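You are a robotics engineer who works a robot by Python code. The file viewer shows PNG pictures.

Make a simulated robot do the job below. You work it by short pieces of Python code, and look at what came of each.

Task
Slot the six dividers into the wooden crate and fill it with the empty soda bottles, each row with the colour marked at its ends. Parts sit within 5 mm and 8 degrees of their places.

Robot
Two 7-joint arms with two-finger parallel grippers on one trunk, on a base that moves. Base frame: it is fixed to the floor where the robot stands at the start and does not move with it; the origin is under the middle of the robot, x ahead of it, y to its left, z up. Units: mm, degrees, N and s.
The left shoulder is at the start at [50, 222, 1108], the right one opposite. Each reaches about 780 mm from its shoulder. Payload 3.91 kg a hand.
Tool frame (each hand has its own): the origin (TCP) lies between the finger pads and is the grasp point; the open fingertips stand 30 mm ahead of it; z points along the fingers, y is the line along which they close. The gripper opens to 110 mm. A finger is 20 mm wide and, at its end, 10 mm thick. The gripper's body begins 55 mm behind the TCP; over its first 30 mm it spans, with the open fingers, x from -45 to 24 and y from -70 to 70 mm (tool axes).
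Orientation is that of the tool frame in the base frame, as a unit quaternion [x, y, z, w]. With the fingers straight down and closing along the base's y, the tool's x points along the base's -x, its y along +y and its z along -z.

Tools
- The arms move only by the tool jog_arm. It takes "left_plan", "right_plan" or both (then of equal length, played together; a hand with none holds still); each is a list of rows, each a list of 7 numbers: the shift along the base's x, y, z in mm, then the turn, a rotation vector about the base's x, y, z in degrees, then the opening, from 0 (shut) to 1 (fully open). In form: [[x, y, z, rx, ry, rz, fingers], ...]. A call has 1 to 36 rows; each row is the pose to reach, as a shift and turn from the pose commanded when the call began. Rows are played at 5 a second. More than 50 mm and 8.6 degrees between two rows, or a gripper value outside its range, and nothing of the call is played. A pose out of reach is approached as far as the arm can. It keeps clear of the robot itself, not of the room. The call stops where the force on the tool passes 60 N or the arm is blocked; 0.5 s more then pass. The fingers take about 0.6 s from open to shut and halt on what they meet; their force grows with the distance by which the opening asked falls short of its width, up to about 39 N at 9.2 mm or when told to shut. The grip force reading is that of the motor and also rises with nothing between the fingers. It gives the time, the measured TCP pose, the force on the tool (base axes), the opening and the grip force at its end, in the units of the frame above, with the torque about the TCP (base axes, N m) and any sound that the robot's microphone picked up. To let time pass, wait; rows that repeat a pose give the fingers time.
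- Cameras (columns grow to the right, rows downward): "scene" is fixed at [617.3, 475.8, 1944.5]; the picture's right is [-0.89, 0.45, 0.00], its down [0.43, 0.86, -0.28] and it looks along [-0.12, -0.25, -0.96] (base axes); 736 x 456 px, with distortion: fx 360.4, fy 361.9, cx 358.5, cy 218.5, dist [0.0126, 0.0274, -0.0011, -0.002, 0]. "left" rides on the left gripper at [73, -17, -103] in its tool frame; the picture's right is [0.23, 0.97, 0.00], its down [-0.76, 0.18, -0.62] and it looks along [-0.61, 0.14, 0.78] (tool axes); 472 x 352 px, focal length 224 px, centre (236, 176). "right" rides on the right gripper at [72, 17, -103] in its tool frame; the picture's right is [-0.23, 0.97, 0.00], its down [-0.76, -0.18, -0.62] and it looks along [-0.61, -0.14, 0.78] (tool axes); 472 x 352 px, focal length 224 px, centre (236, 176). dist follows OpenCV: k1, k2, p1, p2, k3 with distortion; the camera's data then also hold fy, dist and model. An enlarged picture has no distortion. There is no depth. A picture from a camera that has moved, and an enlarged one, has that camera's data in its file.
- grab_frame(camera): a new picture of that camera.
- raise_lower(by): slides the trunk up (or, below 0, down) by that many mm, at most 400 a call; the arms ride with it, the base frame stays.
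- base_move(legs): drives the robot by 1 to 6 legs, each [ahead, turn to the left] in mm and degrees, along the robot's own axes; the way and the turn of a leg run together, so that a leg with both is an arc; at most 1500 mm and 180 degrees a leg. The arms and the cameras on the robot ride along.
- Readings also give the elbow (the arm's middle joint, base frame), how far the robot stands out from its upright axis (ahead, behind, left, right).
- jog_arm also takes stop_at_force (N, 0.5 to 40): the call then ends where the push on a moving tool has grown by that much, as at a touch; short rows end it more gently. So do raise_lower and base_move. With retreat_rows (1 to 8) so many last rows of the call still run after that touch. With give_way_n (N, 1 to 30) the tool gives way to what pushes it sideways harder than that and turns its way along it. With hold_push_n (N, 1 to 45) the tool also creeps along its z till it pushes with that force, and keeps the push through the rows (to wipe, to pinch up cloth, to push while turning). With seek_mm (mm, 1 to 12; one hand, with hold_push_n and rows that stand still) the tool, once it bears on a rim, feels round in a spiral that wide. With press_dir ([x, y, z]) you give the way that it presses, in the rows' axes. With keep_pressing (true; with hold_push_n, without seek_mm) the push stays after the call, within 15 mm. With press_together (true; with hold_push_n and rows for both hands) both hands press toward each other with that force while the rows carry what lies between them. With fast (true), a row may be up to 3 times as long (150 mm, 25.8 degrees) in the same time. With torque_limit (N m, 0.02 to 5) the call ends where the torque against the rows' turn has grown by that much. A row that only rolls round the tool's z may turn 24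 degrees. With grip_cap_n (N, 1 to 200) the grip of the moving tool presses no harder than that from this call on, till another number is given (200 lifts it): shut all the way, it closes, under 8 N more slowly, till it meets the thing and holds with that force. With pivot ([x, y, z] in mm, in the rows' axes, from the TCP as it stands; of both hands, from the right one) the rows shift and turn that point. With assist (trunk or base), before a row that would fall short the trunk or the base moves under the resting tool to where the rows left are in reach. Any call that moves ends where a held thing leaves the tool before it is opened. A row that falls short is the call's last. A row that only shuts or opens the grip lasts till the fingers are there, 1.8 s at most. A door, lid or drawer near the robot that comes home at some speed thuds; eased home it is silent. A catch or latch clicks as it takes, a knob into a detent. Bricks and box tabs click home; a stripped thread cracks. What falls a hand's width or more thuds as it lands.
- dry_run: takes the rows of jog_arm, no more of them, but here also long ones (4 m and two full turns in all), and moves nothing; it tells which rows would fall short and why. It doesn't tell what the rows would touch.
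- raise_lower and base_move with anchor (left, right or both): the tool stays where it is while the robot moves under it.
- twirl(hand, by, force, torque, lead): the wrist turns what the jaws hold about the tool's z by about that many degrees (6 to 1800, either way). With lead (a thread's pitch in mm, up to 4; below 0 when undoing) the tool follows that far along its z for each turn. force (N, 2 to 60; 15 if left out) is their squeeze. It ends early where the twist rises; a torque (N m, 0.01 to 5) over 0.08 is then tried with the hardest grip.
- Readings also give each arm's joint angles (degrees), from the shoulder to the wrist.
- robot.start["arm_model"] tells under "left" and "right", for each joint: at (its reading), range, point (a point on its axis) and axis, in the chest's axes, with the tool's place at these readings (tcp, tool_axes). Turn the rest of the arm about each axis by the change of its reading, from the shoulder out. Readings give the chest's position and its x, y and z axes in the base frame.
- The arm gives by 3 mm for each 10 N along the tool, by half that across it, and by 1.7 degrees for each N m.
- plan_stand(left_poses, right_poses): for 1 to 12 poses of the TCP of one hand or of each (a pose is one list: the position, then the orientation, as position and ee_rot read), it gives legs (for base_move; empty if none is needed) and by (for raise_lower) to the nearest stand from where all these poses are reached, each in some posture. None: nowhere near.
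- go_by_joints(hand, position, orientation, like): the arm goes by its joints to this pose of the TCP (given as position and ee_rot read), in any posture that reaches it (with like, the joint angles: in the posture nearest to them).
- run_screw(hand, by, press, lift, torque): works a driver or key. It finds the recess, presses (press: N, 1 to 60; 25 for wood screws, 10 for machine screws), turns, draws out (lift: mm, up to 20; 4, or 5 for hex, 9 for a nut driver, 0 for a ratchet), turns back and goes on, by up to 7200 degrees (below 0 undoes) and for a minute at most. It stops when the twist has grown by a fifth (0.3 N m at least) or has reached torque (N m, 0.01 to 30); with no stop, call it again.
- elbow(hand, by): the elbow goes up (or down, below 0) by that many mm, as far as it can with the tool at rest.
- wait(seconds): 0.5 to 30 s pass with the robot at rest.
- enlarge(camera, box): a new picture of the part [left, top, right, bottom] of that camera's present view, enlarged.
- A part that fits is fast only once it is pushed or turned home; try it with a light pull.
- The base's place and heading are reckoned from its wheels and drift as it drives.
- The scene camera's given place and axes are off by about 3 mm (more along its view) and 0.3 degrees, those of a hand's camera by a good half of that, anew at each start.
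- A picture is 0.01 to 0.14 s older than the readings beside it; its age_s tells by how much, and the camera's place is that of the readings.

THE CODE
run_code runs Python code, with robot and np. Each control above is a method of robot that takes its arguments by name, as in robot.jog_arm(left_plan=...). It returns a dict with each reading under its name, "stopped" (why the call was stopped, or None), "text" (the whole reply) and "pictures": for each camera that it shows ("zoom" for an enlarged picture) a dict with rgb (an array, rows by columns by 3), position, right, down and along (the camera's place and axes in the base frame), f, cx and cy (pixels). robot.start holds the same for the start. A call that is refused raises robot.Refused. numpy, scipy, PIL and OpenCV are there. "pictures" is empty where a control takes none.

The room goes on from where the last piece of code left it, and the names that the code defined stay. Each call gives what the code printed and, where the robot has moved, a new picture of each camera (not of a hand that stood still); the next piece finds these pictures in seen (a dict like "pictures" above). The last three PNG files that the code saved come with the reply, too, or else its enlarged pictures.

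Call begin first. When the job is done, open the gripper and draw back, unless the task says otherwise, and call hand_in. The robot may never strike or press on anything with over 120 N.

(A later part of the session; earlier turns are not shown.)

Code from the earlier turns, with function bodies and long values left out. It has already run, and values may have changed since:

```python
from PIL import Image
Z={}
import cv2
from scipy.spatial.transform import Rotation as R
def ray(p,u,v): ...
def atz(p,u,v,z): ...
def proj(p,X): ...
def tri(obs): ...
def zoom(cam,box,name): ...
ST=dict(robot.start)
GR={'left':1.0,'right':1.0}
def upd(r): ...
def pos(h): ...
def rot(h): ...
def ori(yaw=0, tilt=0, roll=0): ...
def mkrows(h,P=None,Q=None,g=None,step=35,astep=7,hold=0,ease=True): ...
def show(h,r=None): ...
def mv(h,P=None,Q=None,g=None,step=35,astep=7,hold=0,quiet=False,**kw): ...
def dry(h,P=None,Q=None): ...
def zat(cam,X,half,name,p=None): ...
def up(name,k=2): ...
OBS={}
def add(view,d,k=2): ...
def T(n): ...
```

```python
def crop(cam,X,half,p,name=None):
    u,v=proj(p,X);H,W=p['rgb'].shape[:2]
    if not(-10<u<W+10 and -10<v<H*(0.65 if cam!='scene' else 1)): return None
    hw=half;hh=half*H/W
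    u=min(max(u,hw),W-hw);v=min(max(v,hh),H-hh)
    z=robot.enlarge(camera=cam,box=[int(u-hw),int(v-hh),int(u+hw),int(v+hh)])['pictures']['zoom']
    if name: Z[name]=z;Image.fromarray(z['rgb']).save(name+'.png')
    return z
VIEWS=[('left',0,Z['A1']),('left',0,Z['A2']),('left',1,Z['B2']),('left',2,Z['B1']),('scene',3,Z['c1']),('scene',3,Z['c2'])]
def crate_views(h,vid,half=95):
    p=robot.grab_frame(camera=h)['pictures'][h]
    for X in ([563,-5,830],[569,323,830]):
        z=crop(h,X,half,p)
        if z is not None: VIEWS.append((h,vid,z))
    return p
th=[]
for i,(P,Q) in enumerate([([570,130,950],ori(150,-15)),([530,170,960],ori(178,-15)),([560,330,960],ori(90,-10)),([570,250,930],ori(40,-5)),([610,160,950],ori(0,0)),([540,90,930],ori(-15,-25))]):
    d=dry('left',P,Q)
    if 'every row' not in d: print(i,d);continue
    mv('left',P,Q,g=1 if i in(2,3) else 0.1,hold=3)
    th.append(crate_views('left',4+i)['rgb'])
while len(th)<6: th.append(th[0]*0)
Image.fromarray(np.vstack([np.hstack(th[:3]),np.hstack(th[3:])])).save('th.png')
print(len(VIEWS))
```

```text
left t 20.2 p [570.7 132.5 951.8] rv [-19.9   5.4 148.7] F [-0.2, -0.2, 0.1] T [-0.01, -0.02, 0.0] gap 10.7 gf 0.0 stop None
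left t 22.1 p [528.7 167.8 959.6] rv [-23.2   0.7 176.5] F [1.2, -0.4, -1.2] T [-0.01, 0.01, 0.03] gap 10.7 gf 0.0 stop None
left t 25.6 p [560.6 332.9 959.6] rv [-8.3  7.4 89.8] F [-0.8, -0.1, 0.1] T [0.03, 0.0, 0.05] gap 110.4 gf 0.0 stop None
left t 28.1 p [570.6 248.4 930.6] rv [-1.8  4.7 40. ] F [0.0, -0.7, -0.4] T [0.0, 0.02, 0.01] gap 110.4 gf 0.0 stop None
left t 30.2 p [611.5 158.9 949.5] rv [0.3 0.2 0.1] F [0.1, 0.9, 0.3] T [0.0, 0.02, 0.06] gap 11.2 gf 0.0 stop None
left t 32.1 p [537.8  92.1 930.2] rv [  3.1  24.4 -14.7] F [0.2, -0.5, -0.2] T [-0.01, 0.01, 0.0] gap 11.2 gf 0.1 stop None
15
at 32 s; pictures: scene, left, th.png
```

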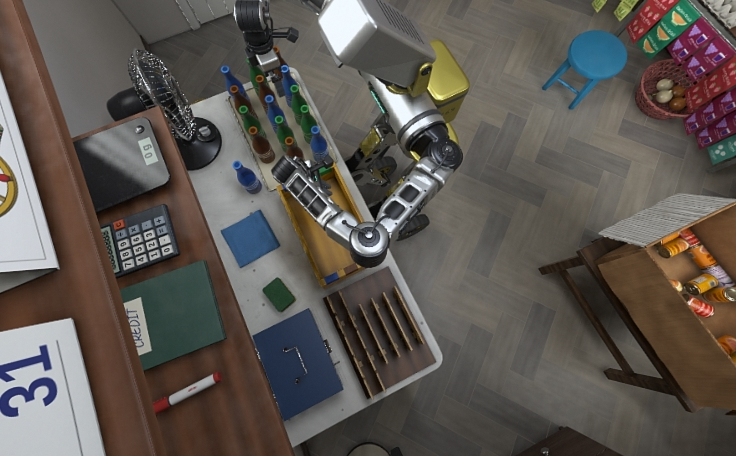

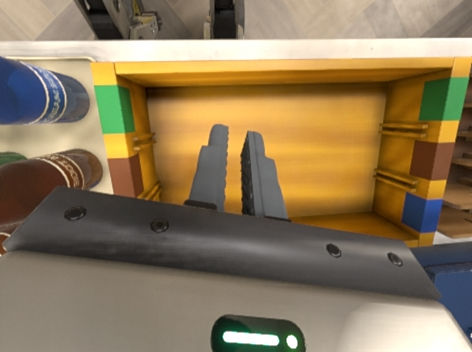

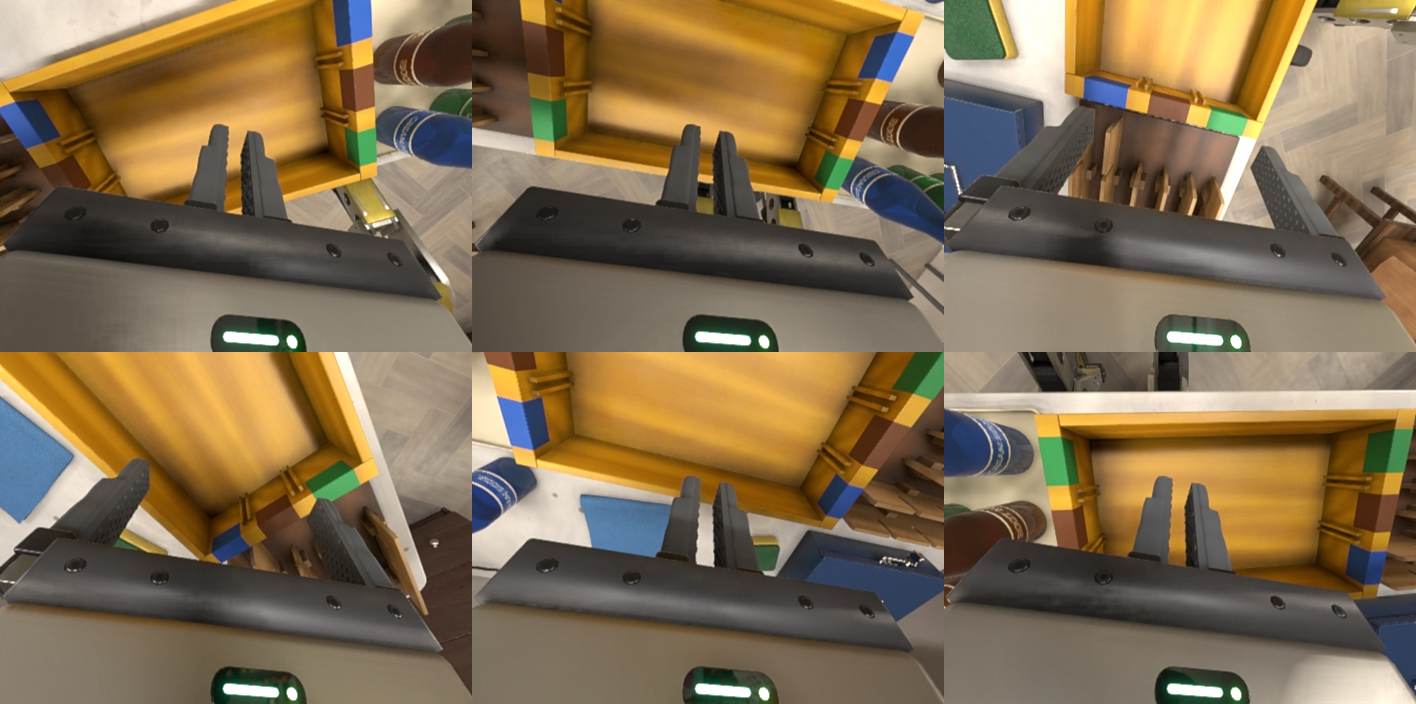

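```python
from scipy.optimize import least_squares
from scipy.ndimage import map_coordinates,gaussian_filter
CAL={'left':np.zeros(6),'right':np.zeros(6),'scene':np.zeros(6)}
def cor(p,cam,c=None,dv=None):
    c=CAL[cam] if c is None else c
    A=np.array([p['right'],p['down'],p['along']],float).T
    U,_,Vt=np.linalg.svd(A);A=U@Vt
    o=np.array(p['position'],float)+A@c[:3];A=A@R.from_rotvec(np.radians(c[3:6])).as_matrix()
    if dv is not None:
        o=o+dv[:3];A=R.from_rotvec(np.radians(dv[3:6])).as_matrix()@A
    q=dict(p);q.update(position=o,right=A[:,0],down=A[:,1],along=A[:,2]);return q
def projN(p,X):
    X=np.asarray(X,float)-p['position'];z=X@p['along']
    return np.stack([p['cx']+p['f']*(X@p['right'])/z,p['cy']+p['f']*(X@p['down'])/z],-1)
# crate params: x,y,z,yaw,Li,W,P,hw,D
CR=np.array([566.5,159.4,835.5,-0.98,159.5,19,64.5,21.2,25.])
def c2w(L,cr=None):
    cr=CR if cr is None else cr
    return R.from_euler('z',cr[3],degrees=True).apply(np.asarray(L,float))+cr[:3]
def edges(cr):
    Li,W,P,hw,D=cr[4:9];E=[]
    for s_ in(-1,1):
        for j in(-1,0,1):
            for e in(-1,1):
                x=j*P+e*hw
                E.append(([x,s_*Li,0],[x,s_*(Li+W),0]))
                E.append(([x,s_*Li,0],[x,s_*Li,-D]))
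            E.append(([j*P-hw,s_*Li,-D],[j*P+hw,s_*Li,-D]))
            E.append(([j*P-hw,s_*(Li+W),0],[j*P+hw,s_*(Li+W),0]))
    return c2w(np.array(E).reshape(-1,3),cr).reshape(-1,2,3)
def findedges(p,cr,win):
    E=edges(cr);img=gaussian_filter(p['rgb'].astype(float),(0.8,0.8,0));H,W=img.shape[:2];out=[]
    oc=R.from_euler('z',-cr[3],degrees=True).apply(p['position']-cr[:3])
    for i,(a,b) in enumerate(E):
        s_=-1 if i<18 else 1;k=i%6
        inner=(cr[4]-s_*oc[1])/oc[2]>0.15
        if k in(1,3,4) and not inner: continue
        if k==5 and s_*oc[1]>cr[4]+cr[5]: continue
        if (a-p['position'])@p['along']<20: continue
        A,B_=projN(p,[a,b]);t=B_-A;L=np.linalg.norm(t)
        if L<8: continue
        n=np.array([-t[1],t[0]])/L
        w=win*p['f']/((a-p['position'])@p['along'])
        ss=np.arange(-w-1,w+1.01,0.25)
        for f in np.linspace(.25,.75,4):
            c=A+f*t
            if not(w+3<c[0]<W-w-3 and w+3<c[1]<H-w-3): continue
            prof=0
            for dl in(-1.5,0,1.5):
                pts=c+dl*t/L+ss[:,None]*n-0.5
                prof=prof+np.stack([map_coordinates(img[...,ch],[pts[:,1],pts[:,0]],order=3,prefilter=False) for ch in range(3)],1)/3
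            g=np.linalg.norm(np.gradient(prof,axis=0),axis=1)*4
            m=g.argmax()
            if g[m]<7 or m<4 or m>len(ss)-5: continue
            lo,hi=max(m-8,0),min(m+9,len(ss));ww=np.clip(g[lo:hi]-0.5*g[m],0,None)
            # colour test: one side must be yellow (except for outer edges)
            c1,c2=prof[max(m-10,0)],prof[min(m+10,len(ss)-1)]
            yel=lambda c:c[0]>c[1]>c[2] and c[2]<0.55*c[1] and c[1]>0.52*c[0]
            grey=lambda c:(c.max()-c.min())<0.22*c.max()
            if k!=5 and (not(yel(c1) or yel(c2)) or grey(c1) or grey(c2)): continue
            out.append((i,*(c+n*(ww@ss[lo:hi])/ww.sum())))
    return np.array(out).reshape(-1,3)
def eres(p,E,o):
    i=o[:,0].astype(int);A=projN(p,E[i,0]);B_=projN(p,E[i,1]);t=B_-A;t/=np.linalg.norm(t,axis=1)[:,None]
    d=o[:,1:]-A;return (d[:,1]*t[:,0]-d[:,0]*t[:,1])*((E[i,0]-p['position'])@p['along'])/p['f']
DV={}
def BA(views,wins=(5,3,2,1.2),fixdims=False):
    global CR
    vids=sorted({v for c,v,p in views if c!='scene'});cams=['left','right','scene']
    for v in vids: DV.setdefault(v,np.zeros(6))
    for win in wins:
        O=[findedges(cor(p,c,None,DV.get(v)),CR,win) for c,v,p in views]
        x0=np.concatenate([CR]+[CAL[c] for c in cams]+[DV[v] for v in vids]);cr0=CR.copy()
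        def f(x,full=True):
            E=edges(x[:9]);r=[]
            for (c,v,p),o in zip(views,O):
                if not len(o): r.append(np.zeros(0));continue
                k=9+6*cams.index(c);dv=None if c=='scene' else x[27+6*vids.index(v):33+6*vids.index(v)]
                r.append(eres(cor(p,c,x[k:k+6],dv),E,o))
            if not full: return r
            e=np.concatenate(r)/0.3;e=np.sign(e)*np.sqrt(2*np.log1p(e*e/2))
            pr=[x[9:15]/np.array([2,2,2,.2,.2,.2]),x[15:21]/np.array([2,2,2,.2,.2,.2]),x[21:27]/np.array([4,4,6,.3,.3,.3]),x[27:]/np.tile([.5,.5,.5,.1,.1,.1],len(vids)),(x[4:9]-cr0[4:9])*(100 if fixdims else 0.01)]
            return np.concatenate([e]+pr)
        x=least_squares(f,x0,max_nfev=25).x
        CR=x[:9]
        for i,c in enumerate(cams): CAL[c]=x[9+6*i:15+6*i]
        for i,v in enumerate(vids): DV[v]=x[27+6*i:33+6*i]
    with np.printoptions(precision=2):
        print('CR',CR);print(CAL)
        print([(v,len(r),round(float(np.median(abs(r))),2) if len(r) else 0) for (c,v,p),r in zip(views,f(x,False))])
        for v in vids: print(v,DV[v])
import time;t0=time.time()
BA(VIEWS);print(time.time()-t0)
def draw(p,E,col=(255,0,255),im=None,k=1):
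    im=cv2.resize(p['rgb'],None,fx=k,fy=k,interpolation=cv2.INTER_CUBIC) if im is None else im
    for a,b in E:
        if min((np.array(a)-p['position'])@p['along'],(np.array(b)-p['position'])@p['along'])<10: continue
        A,B_=projN(p,[a,b])*k-0.5
        cv2.line(im,tuple((A*16).astype(int)),tuple((B_*16).astype(int)),col,1,cv2.LINE_AA,4)
    return im
ims=[cv2.resize(draw(cor(p,c,None,DV.get(v)),edges(CR)),(472,352)) for c,v,p in VIEWS]
ims+= [ims[0]*0]*(16-len(ims))
Image.fromarray(np.vstack([np.hstack(ims[i:i+4]) for i in range(0,16,4)])).save('th.png')
```

```text
CR [566.   159.12 831.35  -0.94 161.24  20.09  65.5   21.42  29.27]
{'left': array([ 1.05, -1.53,  1.02, -0.03, -0.05, -0.05]), 'right': array([-0.,  0., -0., -0., -0., -0.]), 'scene': array([ 0.83,  3.31, -6.89, -0.16,  0.09,  0.22])}
[(0, 42, 0.04), (0, 50, 0.03), (1, 50, 0.03), (2, 49, 0.02), (3, 72, 0.06), (3, 0, 0), (4, 51, 0.05), (4, 32, 0.03), (5, 58, 0.05), (5, 42, 0.05), (6, 67, 0.06), (7, 67, 0.03), (8, 49, 0.04), (9, 32, 0.02), (9, 56, 0.04)]
0 [-0.14 -0.17  0.17  0.03  0.03 -0.04]
1 [ 0.12  0.84  0.03  0.13 -0.01 -0.01]
2 [ 0.05 -0.2   0.11 -0.04 -0.01  0.01]
4 [-0.23 -0.04 -0.05  0.07  0.06 -0.04]
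5 [ 0.09  0.15 -0.41  0.04 -0.06  0.03]
6 [ 0.14 -0.89 -0.06 -0.06 -0.02  0.01]
7 [-0.33  0.1   0.07  0.02  0.02  0.07]
8 [-0.11 -0.04  0.53  0.06  0.   -0.02]
9 [ 0.4   0.2  -0.43 -0.03  0.01  0.02]
18.894553899765015
at 32 s; pictures: th.png
```

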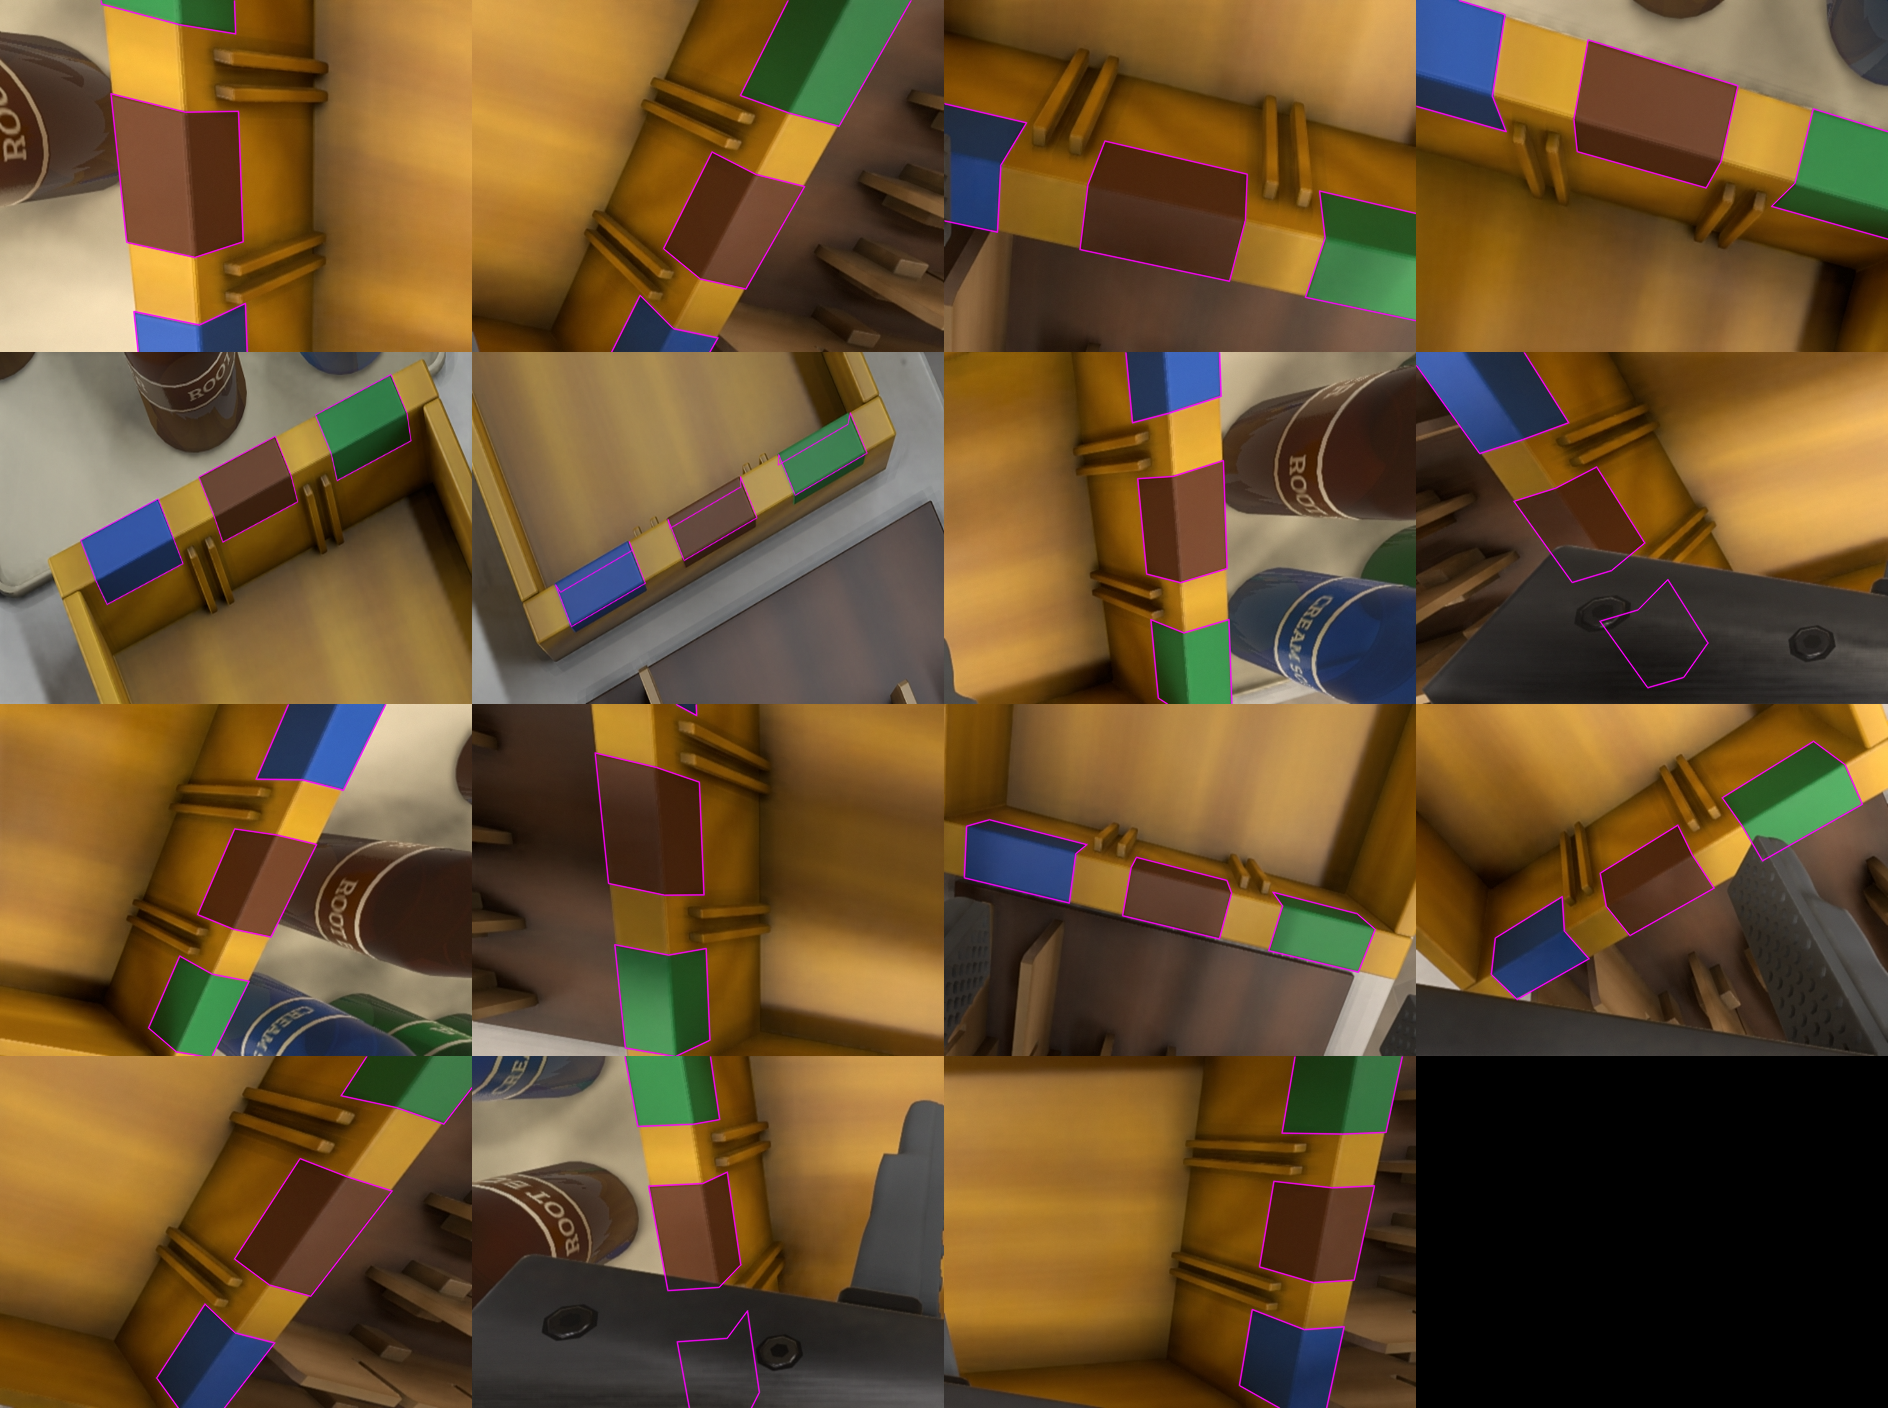

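```python
mv('left',[560,300,980],ori(0,-15),g=0.1,quiet=True)
mv('left',[570,530,960],ori(-13,-15),g=0.0,hold=3)
Z['D0']=robot.grab_frame(camera='left')['pictures']['left'];up('D0',3)
print(ST['left_joint angles'])
```

```text
left t 38.8 p [567.2 458.2 966.2] rv [ 0.9 15.2 -8.6] F [1.4, 0.0, 0.1] T [-0.02, 0.05, 0.02] gap 0.3 gf 29.8 stop None
[90.7, 78.1, -81.6, 93.3, -87.2, 114.0, -172.5]
at 39 s; pictures: scene, left, D0.png
```

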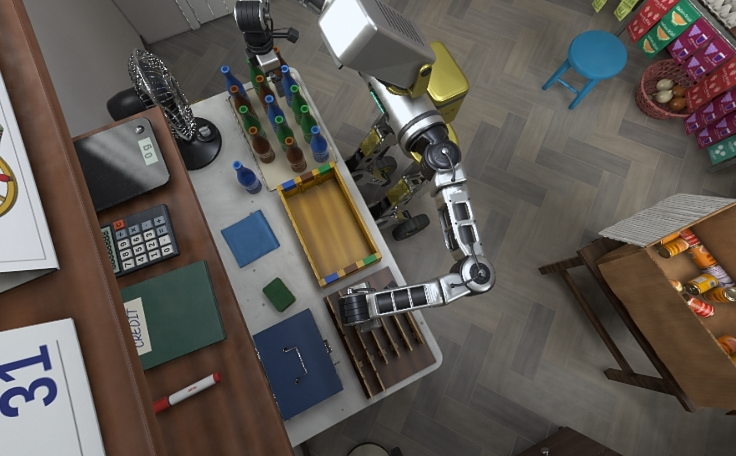

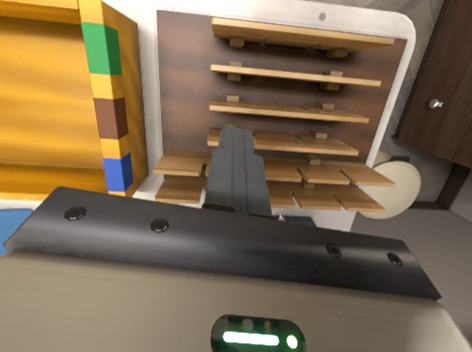

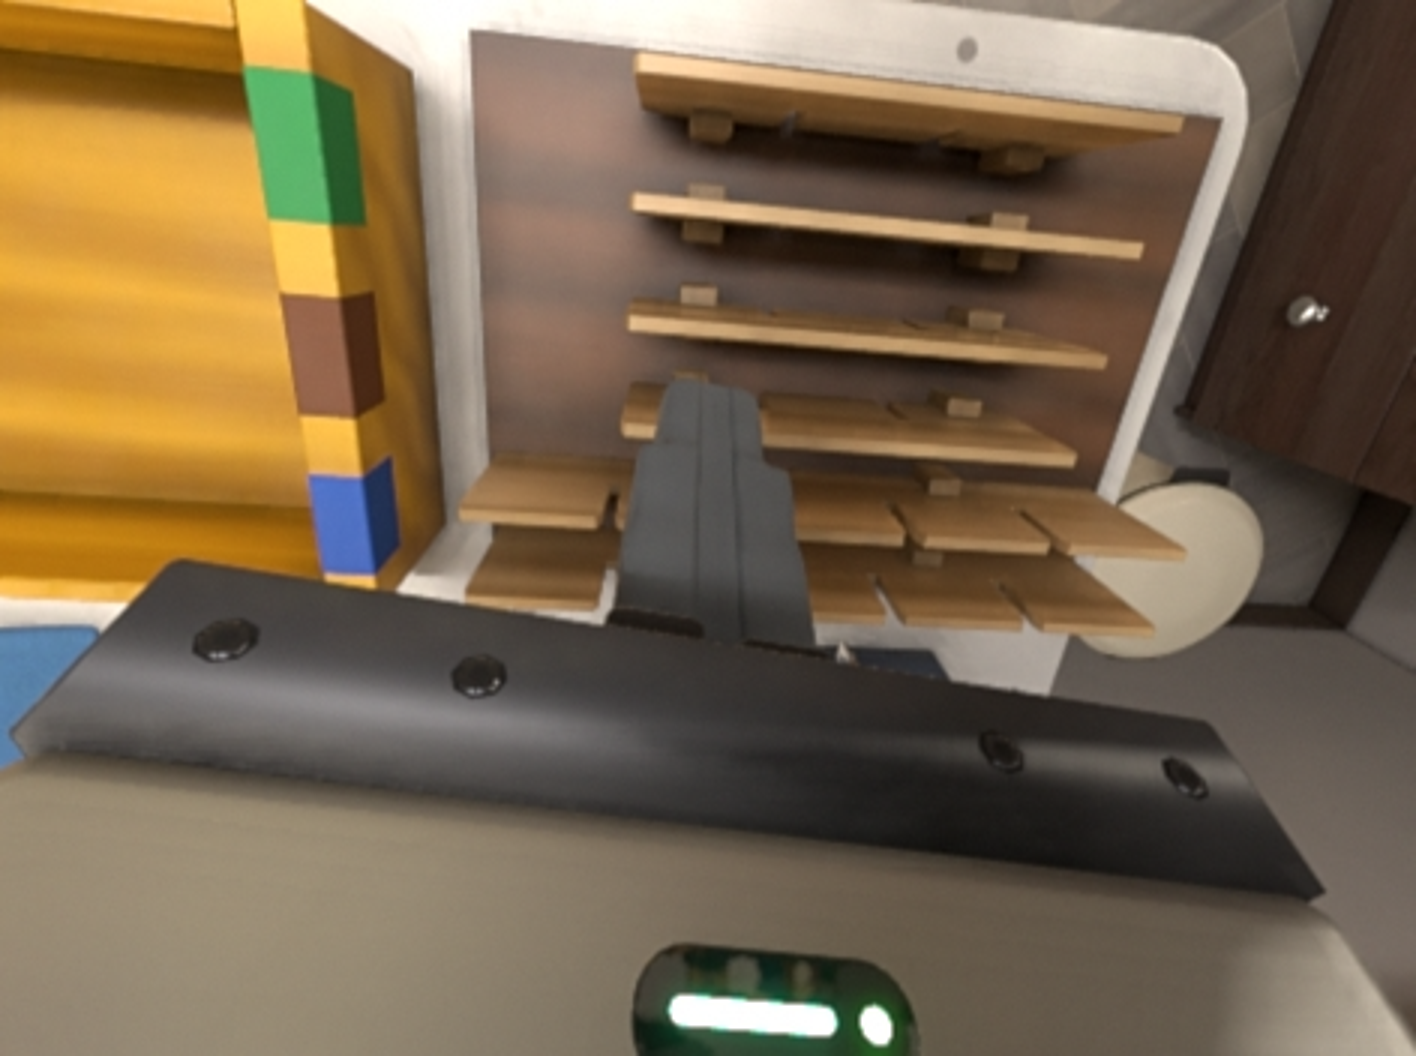

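```python
VIEWS.append(('scene',3,zoom('scene',[270,160,340,205],'c1')))
VIEWS.append(('scene',3,zoom('scene',[310,245,390,295],'c2')))
mv('left',[600,440,950],ori(45,-5),g=1,quiet=True)
mv('left',[635,410,920],ori(90,-5),g=1,hold=3)
p=robot.grab_frame(camera='left')['pictures']['left'];Z['E0']=p
crate_views('left',10)
crop('left',[650,372,828],55,p,'E1');up('E1')
print(dry('left',[635,580,920],ori(90,5)))
mv('left',[635,580,920],ori(90,5),hold=3)
p=robot.grab_frame(camera='left')['pictures']['left'];Z['E2f']=p
crop('left',[652,685,828],50,p,'E2');up('E2')
crop('left',[652,560,828],70,p,'E3');up('E3')
```

```text
left t 43.5 p [634.8 410.7 918.8] rv [-3.8  4.2 89.5] F [0.0, -0.6, 0.0] T [-0.02, 0.03, -0.03] gap 109.6 gf 0.2 stop None
every row is in reach
left t 45.3 p [634.9 579.6 921.7] rv [ 3.6 -4.  90.3] F [0.1, 0.0, -0.2] T [-0.01, 0.0, 0.0] gap 109.6 gf 0.0 stop None
at 45 s; pictures: scene, left, E1.png, E2.png, E3.png
```

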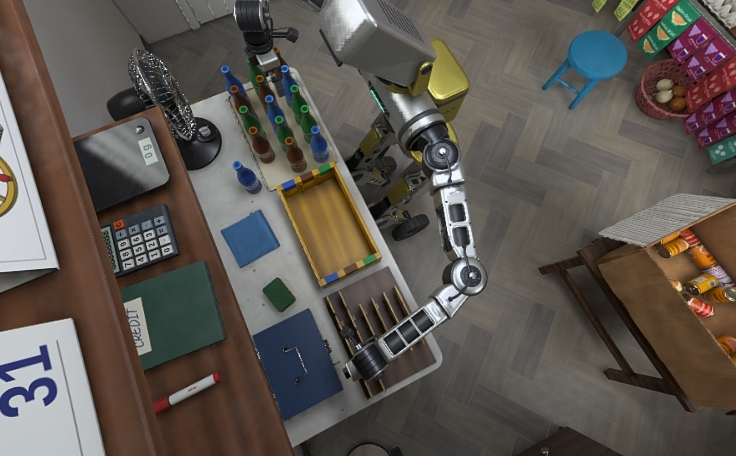

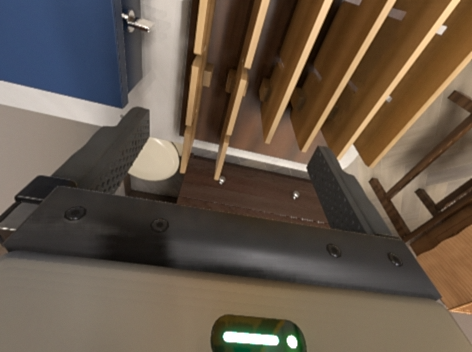

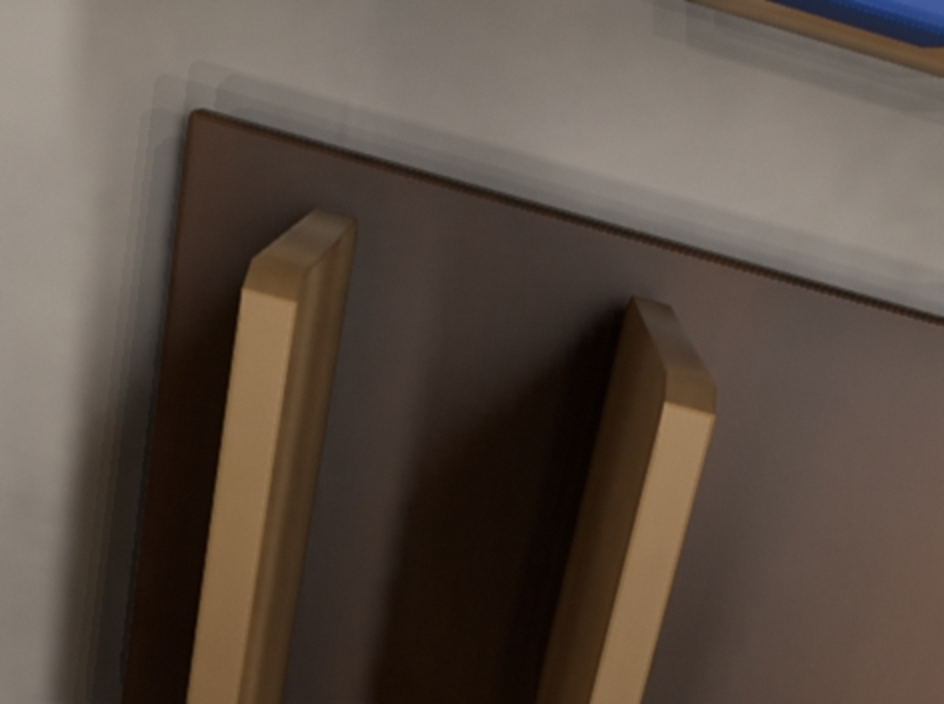

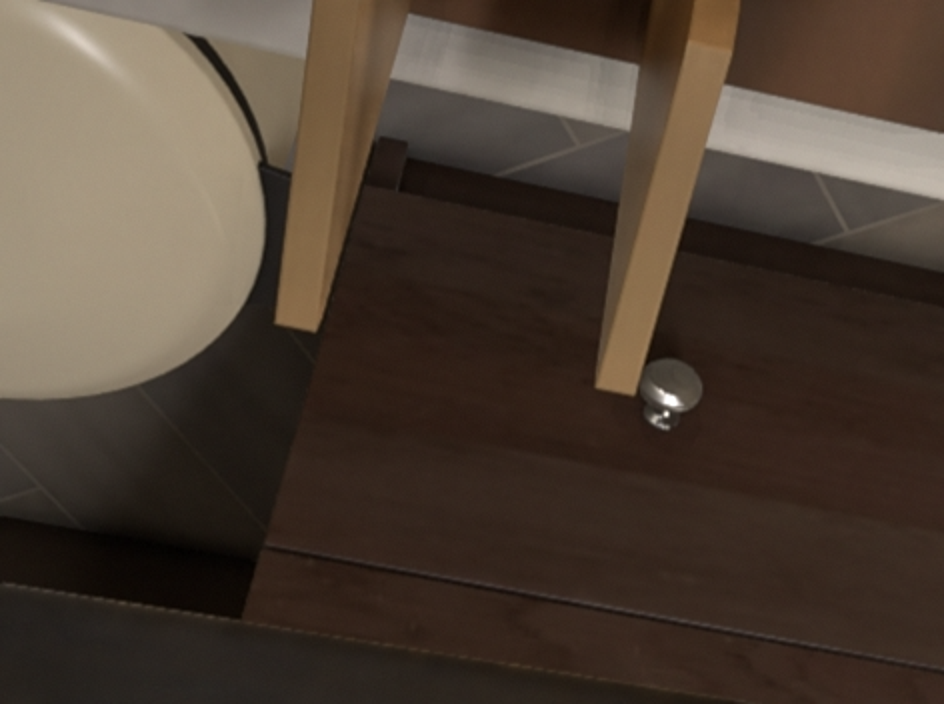

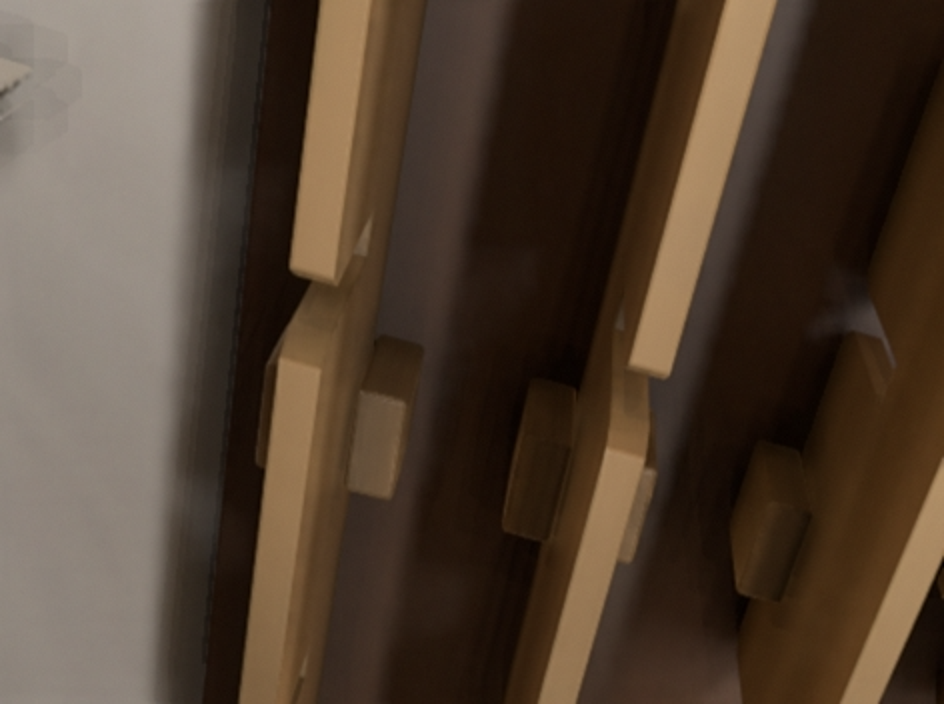

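```python
import inspect
_fe=findedges
src_yel=0.72
def findedges(p,cr,win):
    E=edges(cr);img=gaussian_filter(p['rgb'].astype(float),(0.8,0.8,0));H,W=img.shape[:2];out=[]
    oc=R.from_euler('z',-cr[3],degrees=True).apply(p['position']-cr[:3])
    for i,(a,b) in enumerate(E):
        s_=-1 if i<18 else 1;k=i%6
        inner=(cr[4]-s_*oc[1])/oc[2]>0.15
        if k in(1,3,4) and not inner: continue
        if k==5 and s_*oc[1]>cr[4]+cr[5]: continue
        if (a-p['position'])@p['along']<20: continue
        A,B_=projN(p,[a,b]);t=B_-A;L=np.linalg.norm(t)
        if L<8: continue
        n=np.array([-t[1],t[0]])/L
        w=win*p['f']/((a-p['position'])@p['along'])
        ss=np.arange(-w-2,w+2.01,0.25)
        for f in np.linspace(.25,.75,4):
            c=A+f*t
            if not(w+4<c[0]<W-w-4 and w+4<c[1]<H-w-4): continue
            prof=0
            for dl in(-1.5,0,1.5):
                pts=c+dl*t/L+ss[:,None]*n-0.5
                prof=prof+np.stack([map_coordinates(img[...,ch],[pts[:,1],pts[:,0]],order=3,prefilter=False) for ch in range(3)],1)/3
            g=np.linalg.norm(np.gradient(prof,axis=0),axis=1)*4
            m=g.argmax()
            if g[m]<7 or m<4 or m>len(ss)-5: continue
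            lo,hi=max(m-8,0),min(m+9,len(ss));ww=np.clip(g[lo:hi]-0.5*g[m],0,None)
            c1,c2=prof[max(m-12,0)],prof[min(m+12,len(ss)-1)]
            yel=lambda c:c[0]>c[1]>c[2] and c[2]<0.7*c[1] and c[1]>0.52*c[0]
            grey=lambda c:(c.max()-c.min())<0.22*c.max()
            if k!=5 and (not(yel(c1) or yel(c2)) or grey(c1) or grey(c2)): continue
            out.append((i,*(c+n*(ww@ss[lo:hi])/ww.sum())))
    return np.array(out).reshape(-1,3)
BA(VIEWS,wins=(3,1.2))
def C(n,cam='left'): return cor(Z[n],cam)
def P2(n,u,v,k=2,cam='left'): return (C(n,cam),(u+.5)/k,(v+.5)/k)
print('L1a',tri([P2('E1',690,408),P2('D0',460,516,3),P2('div',244,107,1,'scene')]))
print('L1b',tri([P2('E2',616,391),P2('D0',1183,555,3),P2('div',385,415,1,'scene')]))
print('L2a',tri([P2('E1',269,294),P2('div',207,125,1,'scene')]))
print('L2b',tri([P2('E2',296,328),P2('D0',1152,631,3),P2('div',346,436,1,'scene')]))
for z in (826,829,832):
    print(z,[atz(*P2(*a),z) for a in [('E1',690,408),('E2',616,391),('E1',269,294),('E2',296,328)]])
print('thick',atz(*P2('E1',665,403),829),atz(*P2('E1',715,413),829))
print('rack corner',tri([P2('E1',195,110),P2('div',193,130,1,'scene')]), tri([P2('D0',472,31,3),P2('div',392,35,1,'scene')]))
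for n,a,b in [('s1a',(637,63),(413,96)),('s2a',(633,202),(378,114)),('s3a',(628,323),(343,131)),('s4a',(622,428),(307,150)),('s1b',(1179,124),(501,270)),('s2b',(1141,250),(465,289)),('s3b',(1105,361),(428,308)),('s4b',(1074,459),(391,328))]:
    print(n,tri([P2('D0',*a,3),P2('div',*b,1,'scene')]))
```

```text
CR [565.91 159.14 832.34  -0.88 160.91  20.05  65.36  21.37  29.21]
{'left': array([ 1.08, -1.3 ,  0.6 , -0.03, -0.03, -0.11]), 'right': array([-0.,  0., -0.,  0.,  0., -0.]), 'scene': array([ 3.02,  2.64, -5.34, -0.17, -0.01,  0.12])}
[(0, 42, 0.05), (0, 49, 0.03), (1, 49, 0.03), (2, 49, 0.03), (3, 72, 0.06), (3, 24, 0.05), (4, 51, 0.05), (4, 32, 0.03), (5, 58, 0.05), (5, 40, 0.05), (6, 69, 0.06), (7, 67, 0.03), (8, 48, 0.04), (9, 32, 0.02), (9, 56, 0.04), (3, 72, 0.06), (3, 24, 0.04), (10, 15, 0.05)]
0 [-0.11 -0.16  0.19  0.04  0.03 -0.04]
1 [-0.02  0.81  0.09  0.13  0.    0.  ]
2 [ 0.08 -0.16  0.16 -0.03 -0.01  0.01]
4 [-0.31  0.01 -0.03  0.07  0.07 -0.04]
5 [ 0.03  0.13 -0.39  0.03 -0.05  0.03]
6 [-0.02 -1.03 -0.05 -0.08  0.01  0.03]
7 [-0.37  0.07  0.16  0.02  0.03  0.06]
8 [-0.08  0.02  0.59  0.08 -0.   -0.02]
9 [ 0.4   0.25 -0.39 -0.02  0.02  0.02]
10 [ 0.41 -0.01 -0.38  0.   -0.09  0.  ]
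L1a (array([629.2, 372.4, 832.1]), [1.7, 1.1, 2.0])
L1b (array([634.4, 685.7, 827.1]), [1.2, 2.0, 1.2])
L2a (array([669.5, 371.8, 818. ]), [0.4, 0.4])
L2b (array([674.7, 685.5, 826.6]), [1.2, 1.6, 0.9])
826 [array([628.8, 371.4, 826. ]), array([633.1, 686.8, 826. ]), array([669.1, 370.7, 826. ]), array([673.6, 686.4, 826. ])]
829 [array([629.2, 371. , 829. ]), array([633.4, 683.9, 829. ]), array([668.9, 370.4, 829. ]), array([673.2, 683.4, 829. ])]
832 [array([629.5, 370.7, 832. ]), array([633.6, 680.9, 832. ]), array([668.6, 370. , 832. ]), array([672.8, 680.5, 832. ])]
thick [631.6 371.1 829. ] [626.8 370.9 829. ]
rack corner (array([688.3, 362.6, 743.5]), [0.1, 0.1]) (array([452.5, 369.1, 754.6]), [1.2, 1.2])
s1a (array([470.3, 438.4, 816.8]), [1.3, 1.3])
s2a (array([513.6, 439.9, 855.5]), [1.1, 1.1])
s3a (array([550.9, 438.5, 841.5]), [1.0, 1.0])
s4a (array([590.5, 437.7, 833.5]), [1.9, 1.9])
s1b (array([473.9, 624.5, 823.6]), [0.2, 0.2])
s2b (array([514. , 623.7, 825.3]), [0.6, 0.6])
s3b (array([554.1, 622.4, 826.1]), [0.8, 0.8])
s4b (array([594.2, 622.1, 826.1]), [0.9, 0.9])
at 45 s; pictures: none, as the robot has not moved
```

```python
mv('right',[540,60,1040],ori(0,0),g=0.1,quiet=True)
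th=[]
for i,(P,Q) in enumerate([([560,130,960],ori(0,-12)),([520,110,970],ori(25,-20)),([560,70,950],ori(-45,-5)),([560,30,950],ori(-90,-5)),([530,120,960],ori(-170,-12)),([590,110,950],ori(0,0))]):
    d=dry('right',P,Q)
    if 'every row' not in d: print(i,d);continue
    mv('right',P,Q,g=1 if i in(2,3) else 0.1,hold=3)
    th.append(crate_views('right',20+i)['rgb'])
while len(th)<6: th.append(th[0]*0)
Image.fromarray(np.vstack([np.hstack(th[:3]),np.hstack(th[3:])])).save('th.png')
BA(VIEWS,wins=(4,2,1.2))
```

```text
right t 49.4 p [561.  129.2 961.5] rv [ 0.1 11.4  0.2] F [0.4, 0.4, 0.5] T [0.03, 0.01, -0.01] gap 11.1 gf 0.0 stop None
right t 51.2 p [518.8 111.8 969.4] rv [-4.4 19.9 24.8] F [0.8, 0.0, -1.0] T [-0.01, -0.01, 0.0] gap 11.1 gf 0.0 stop None
right t 54.2 p [560.1  68.7 948.5] rv [  2.2   4.9 -45.3] F [-0.1, -0.4, -0.3] T [-0.01, 0.0, -0.02] gap 110.1 gf 0.1 stop None
right t 56.7 p [560.5  29.  952.1] rv [  3.8   4.2 -89.5] F [0.3, 0.6, 0.5] T [0.02, -0.03, 0.02] gap 110.1 gf 0.1 stop None
right t 59.9 p [528.7 120.8 958.6] rv [  17.2    1.7 -169.2] F [-0.5, 0.7, 0.7] T [0.0, -0.03, 0.0] gap 11.0 gf 0.1 stop None
right t 65.8 p [590.4 109.8 949.6] rv [0.2 0.1 0. ] F [-0.1, 0.4, 0.3] T [-0.01, -0.01, 0.01] gap 11.0 gf 0.0 stop None
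CR [566.56 158.8  832.01  -0.77 161.12  20.    65.45  21.41  29.32]
{'left': array([ 0.75, -1.35,  0.64, -0.01, -0.  , -0.2 ]), 'right': array([-0.78, -1.35, -0.92, -0.07,  0.05, -0.17]), 'scene': array([ 3.12,  2.85, -6.48, -0.16, -0.04,  0.02])}
[(0, 42, 0.05), (0, 49, 0.03), (1, 49, 0.03), (2, 49, 0.03), (3, 72, 0.06), (3, 24, 0.05), (4, 51, 0.04), (4, 32, 0.06), (5, 58, 0.05), (5, 40, 0.04), (6, 69, 0.07), (7, 67, 0.03), (8, 48, 0.03), (9, 32, 0.02), (9, 56, 0.03), (3, 72, 0.06), (3, 24, 0.04), (10, 15, 0.05), (20, 63, 0.03), (20, 47, 0.03), (21, 63, 0.02), (21, 21, 0.05), (22, 70, 0.02), (23, 64, 0.03), (24, 46, 0.06), (24, 48, 0.05), (25, 53, 0.03)]
0 [ 0.31 -0.21  0.15  0.04 -0.02 -0.04]
1 [ 0.02  0.64  0.06  0.1  -0.   -0.  ]
2 [ 0.39 -0.39  0.11 -0.07 -0.06  0.02]
4 [ 0.12 -0.3   0.02  0.02  0.03 -0.02]
5 [ 0.47 -0.24 -0.42 -0.02 -0.08  0.04]
6 [ 0.01 -1.11  0.04 -0.1   0.01  0.03]
7 [-0.23  0.04  0.17  0.02  0.01  0.06]
8 [ 0.23  0.07  0.61  0.09 -0.05 -0.05]
9 [ 1.02  0.14 -0.42 -0.05 -0.03  0.02]
10 [ 0.42 -0.01 -0.35  0.   -0.09  0.01]
20 [-0.83  0.94 -0.53  0.13  0.08 -0.01]
21 [-0.11  0.16 -0.01  0.04 -0.01  0.02]
22 [-0.3   0.17  0.36 -0.    0.03  0.  ]
23 [-0.44 -0.2  -0.78  0.02  0.05 -0.02]
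24 [-0.99  0.34  0.64  0.04  0.1   0.02]
25 [-0.06 -0.12  0.31 -0.04 -0.01  0.  ]
at 66 s; pictures: scene, right, th.png
```

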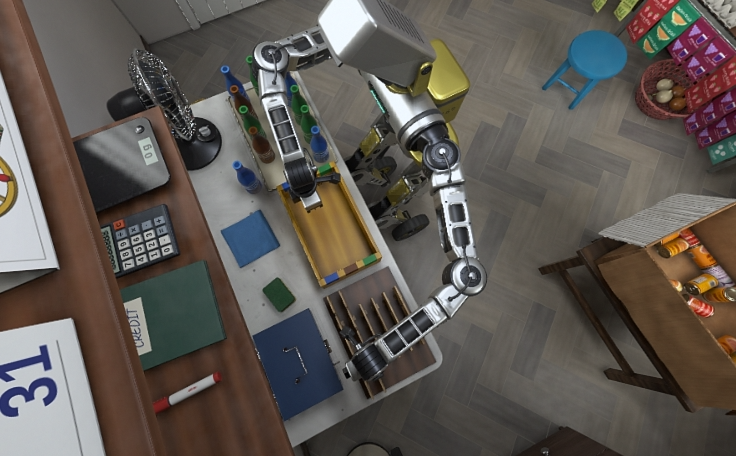

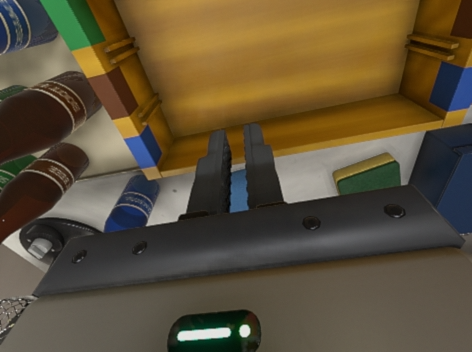

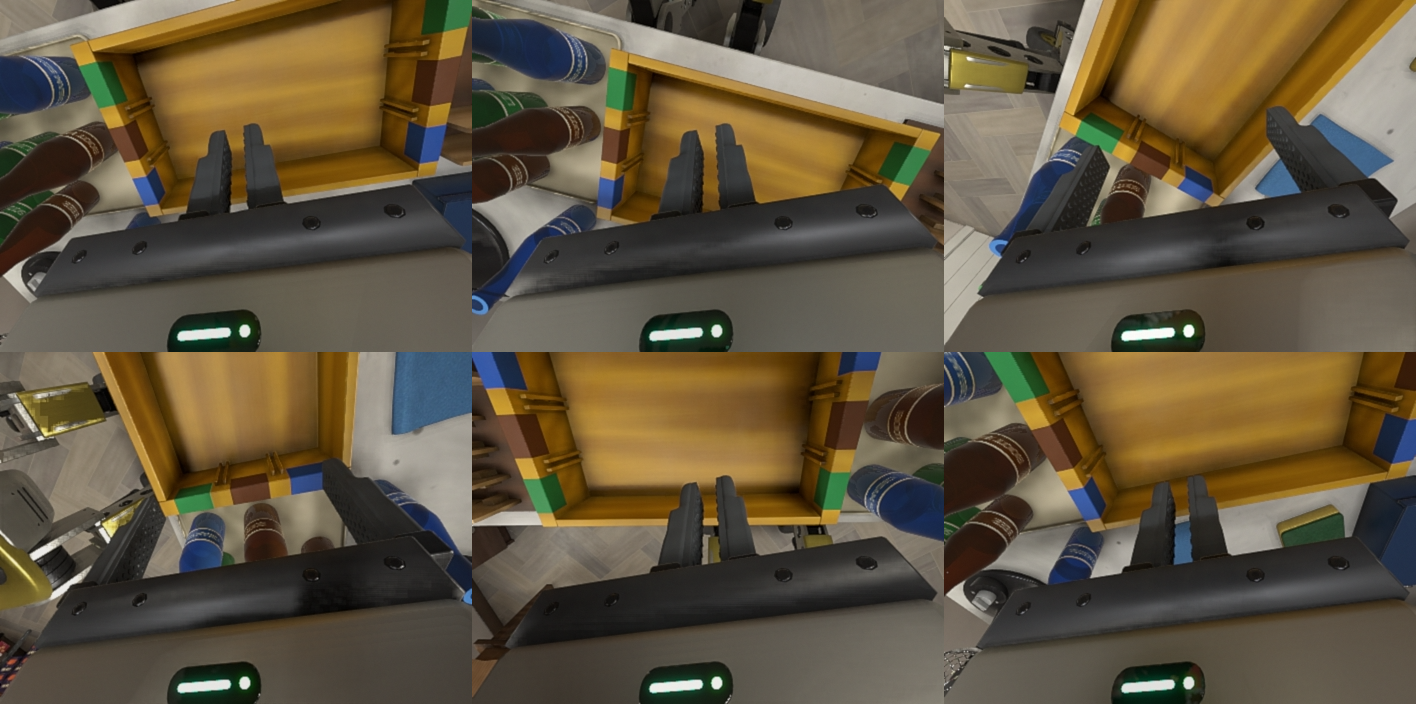

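```python
def err(h,P,Q): return np.array(P,float)-pos(h),(Q*rot(h).inv()).as_rotvec(degrees=True)
def fine(h,P,Q,tol=0.5,atol=0.15,n=4,quiet=False,**kw):
    for i in range(n):
        d,a=err(h,P,Q)
        if np.linalg.norm(d)<tol and np.linalg.norm(a)<atol: break
        row=[*map(float,d),*map(float,a),GR[h]]
        r=upd(robot.jog_arm(**{h+'_plan':[row]*3},**kw))
        if r['stopped']: break
    if not quiet:
        d,a=err(h,P,Q)
        with np.printoptions(precision=2): print(' fine',i,d,a,ST[h+'_contact_force'],ST['stopped'])
mv('right',[560,60,1010],ori(0,0),g=1,quiet=True)
mv('right',[540,-50,1010],ori(0,-5),g=1)
QL=ori(89.2)
mv('left',[631.3,529,875],QL,g=0.2,hold=2)
fine('left',[631.3,529,875],QL)
zoom('left',[156,60,316,180],'g');up('g')
```

```text
right t 68.4 p [ 541.6  -51.6 1008.4] rv [0.2 4.7 0. ] F [-0.5, -0.6, 0.8] T [0.0, -0.03, -0.01] gap 110.2 gf 0.0 stop None
left t 69.6 p [632.1 529.3 874.1] rv [ 0.4 -0.1 89. ] F [0.0, -0.3, -0.6] T [0.02, 0.0, -0.01] gap 21.6 gf 0.1 stop None
 fine 3 [ 1.  -0.5 -1.7] [0.   0.16 0.01] [-0.1, -0.2, 0.3] None
at 72 s; pictures: scene, right, left, g.png
```

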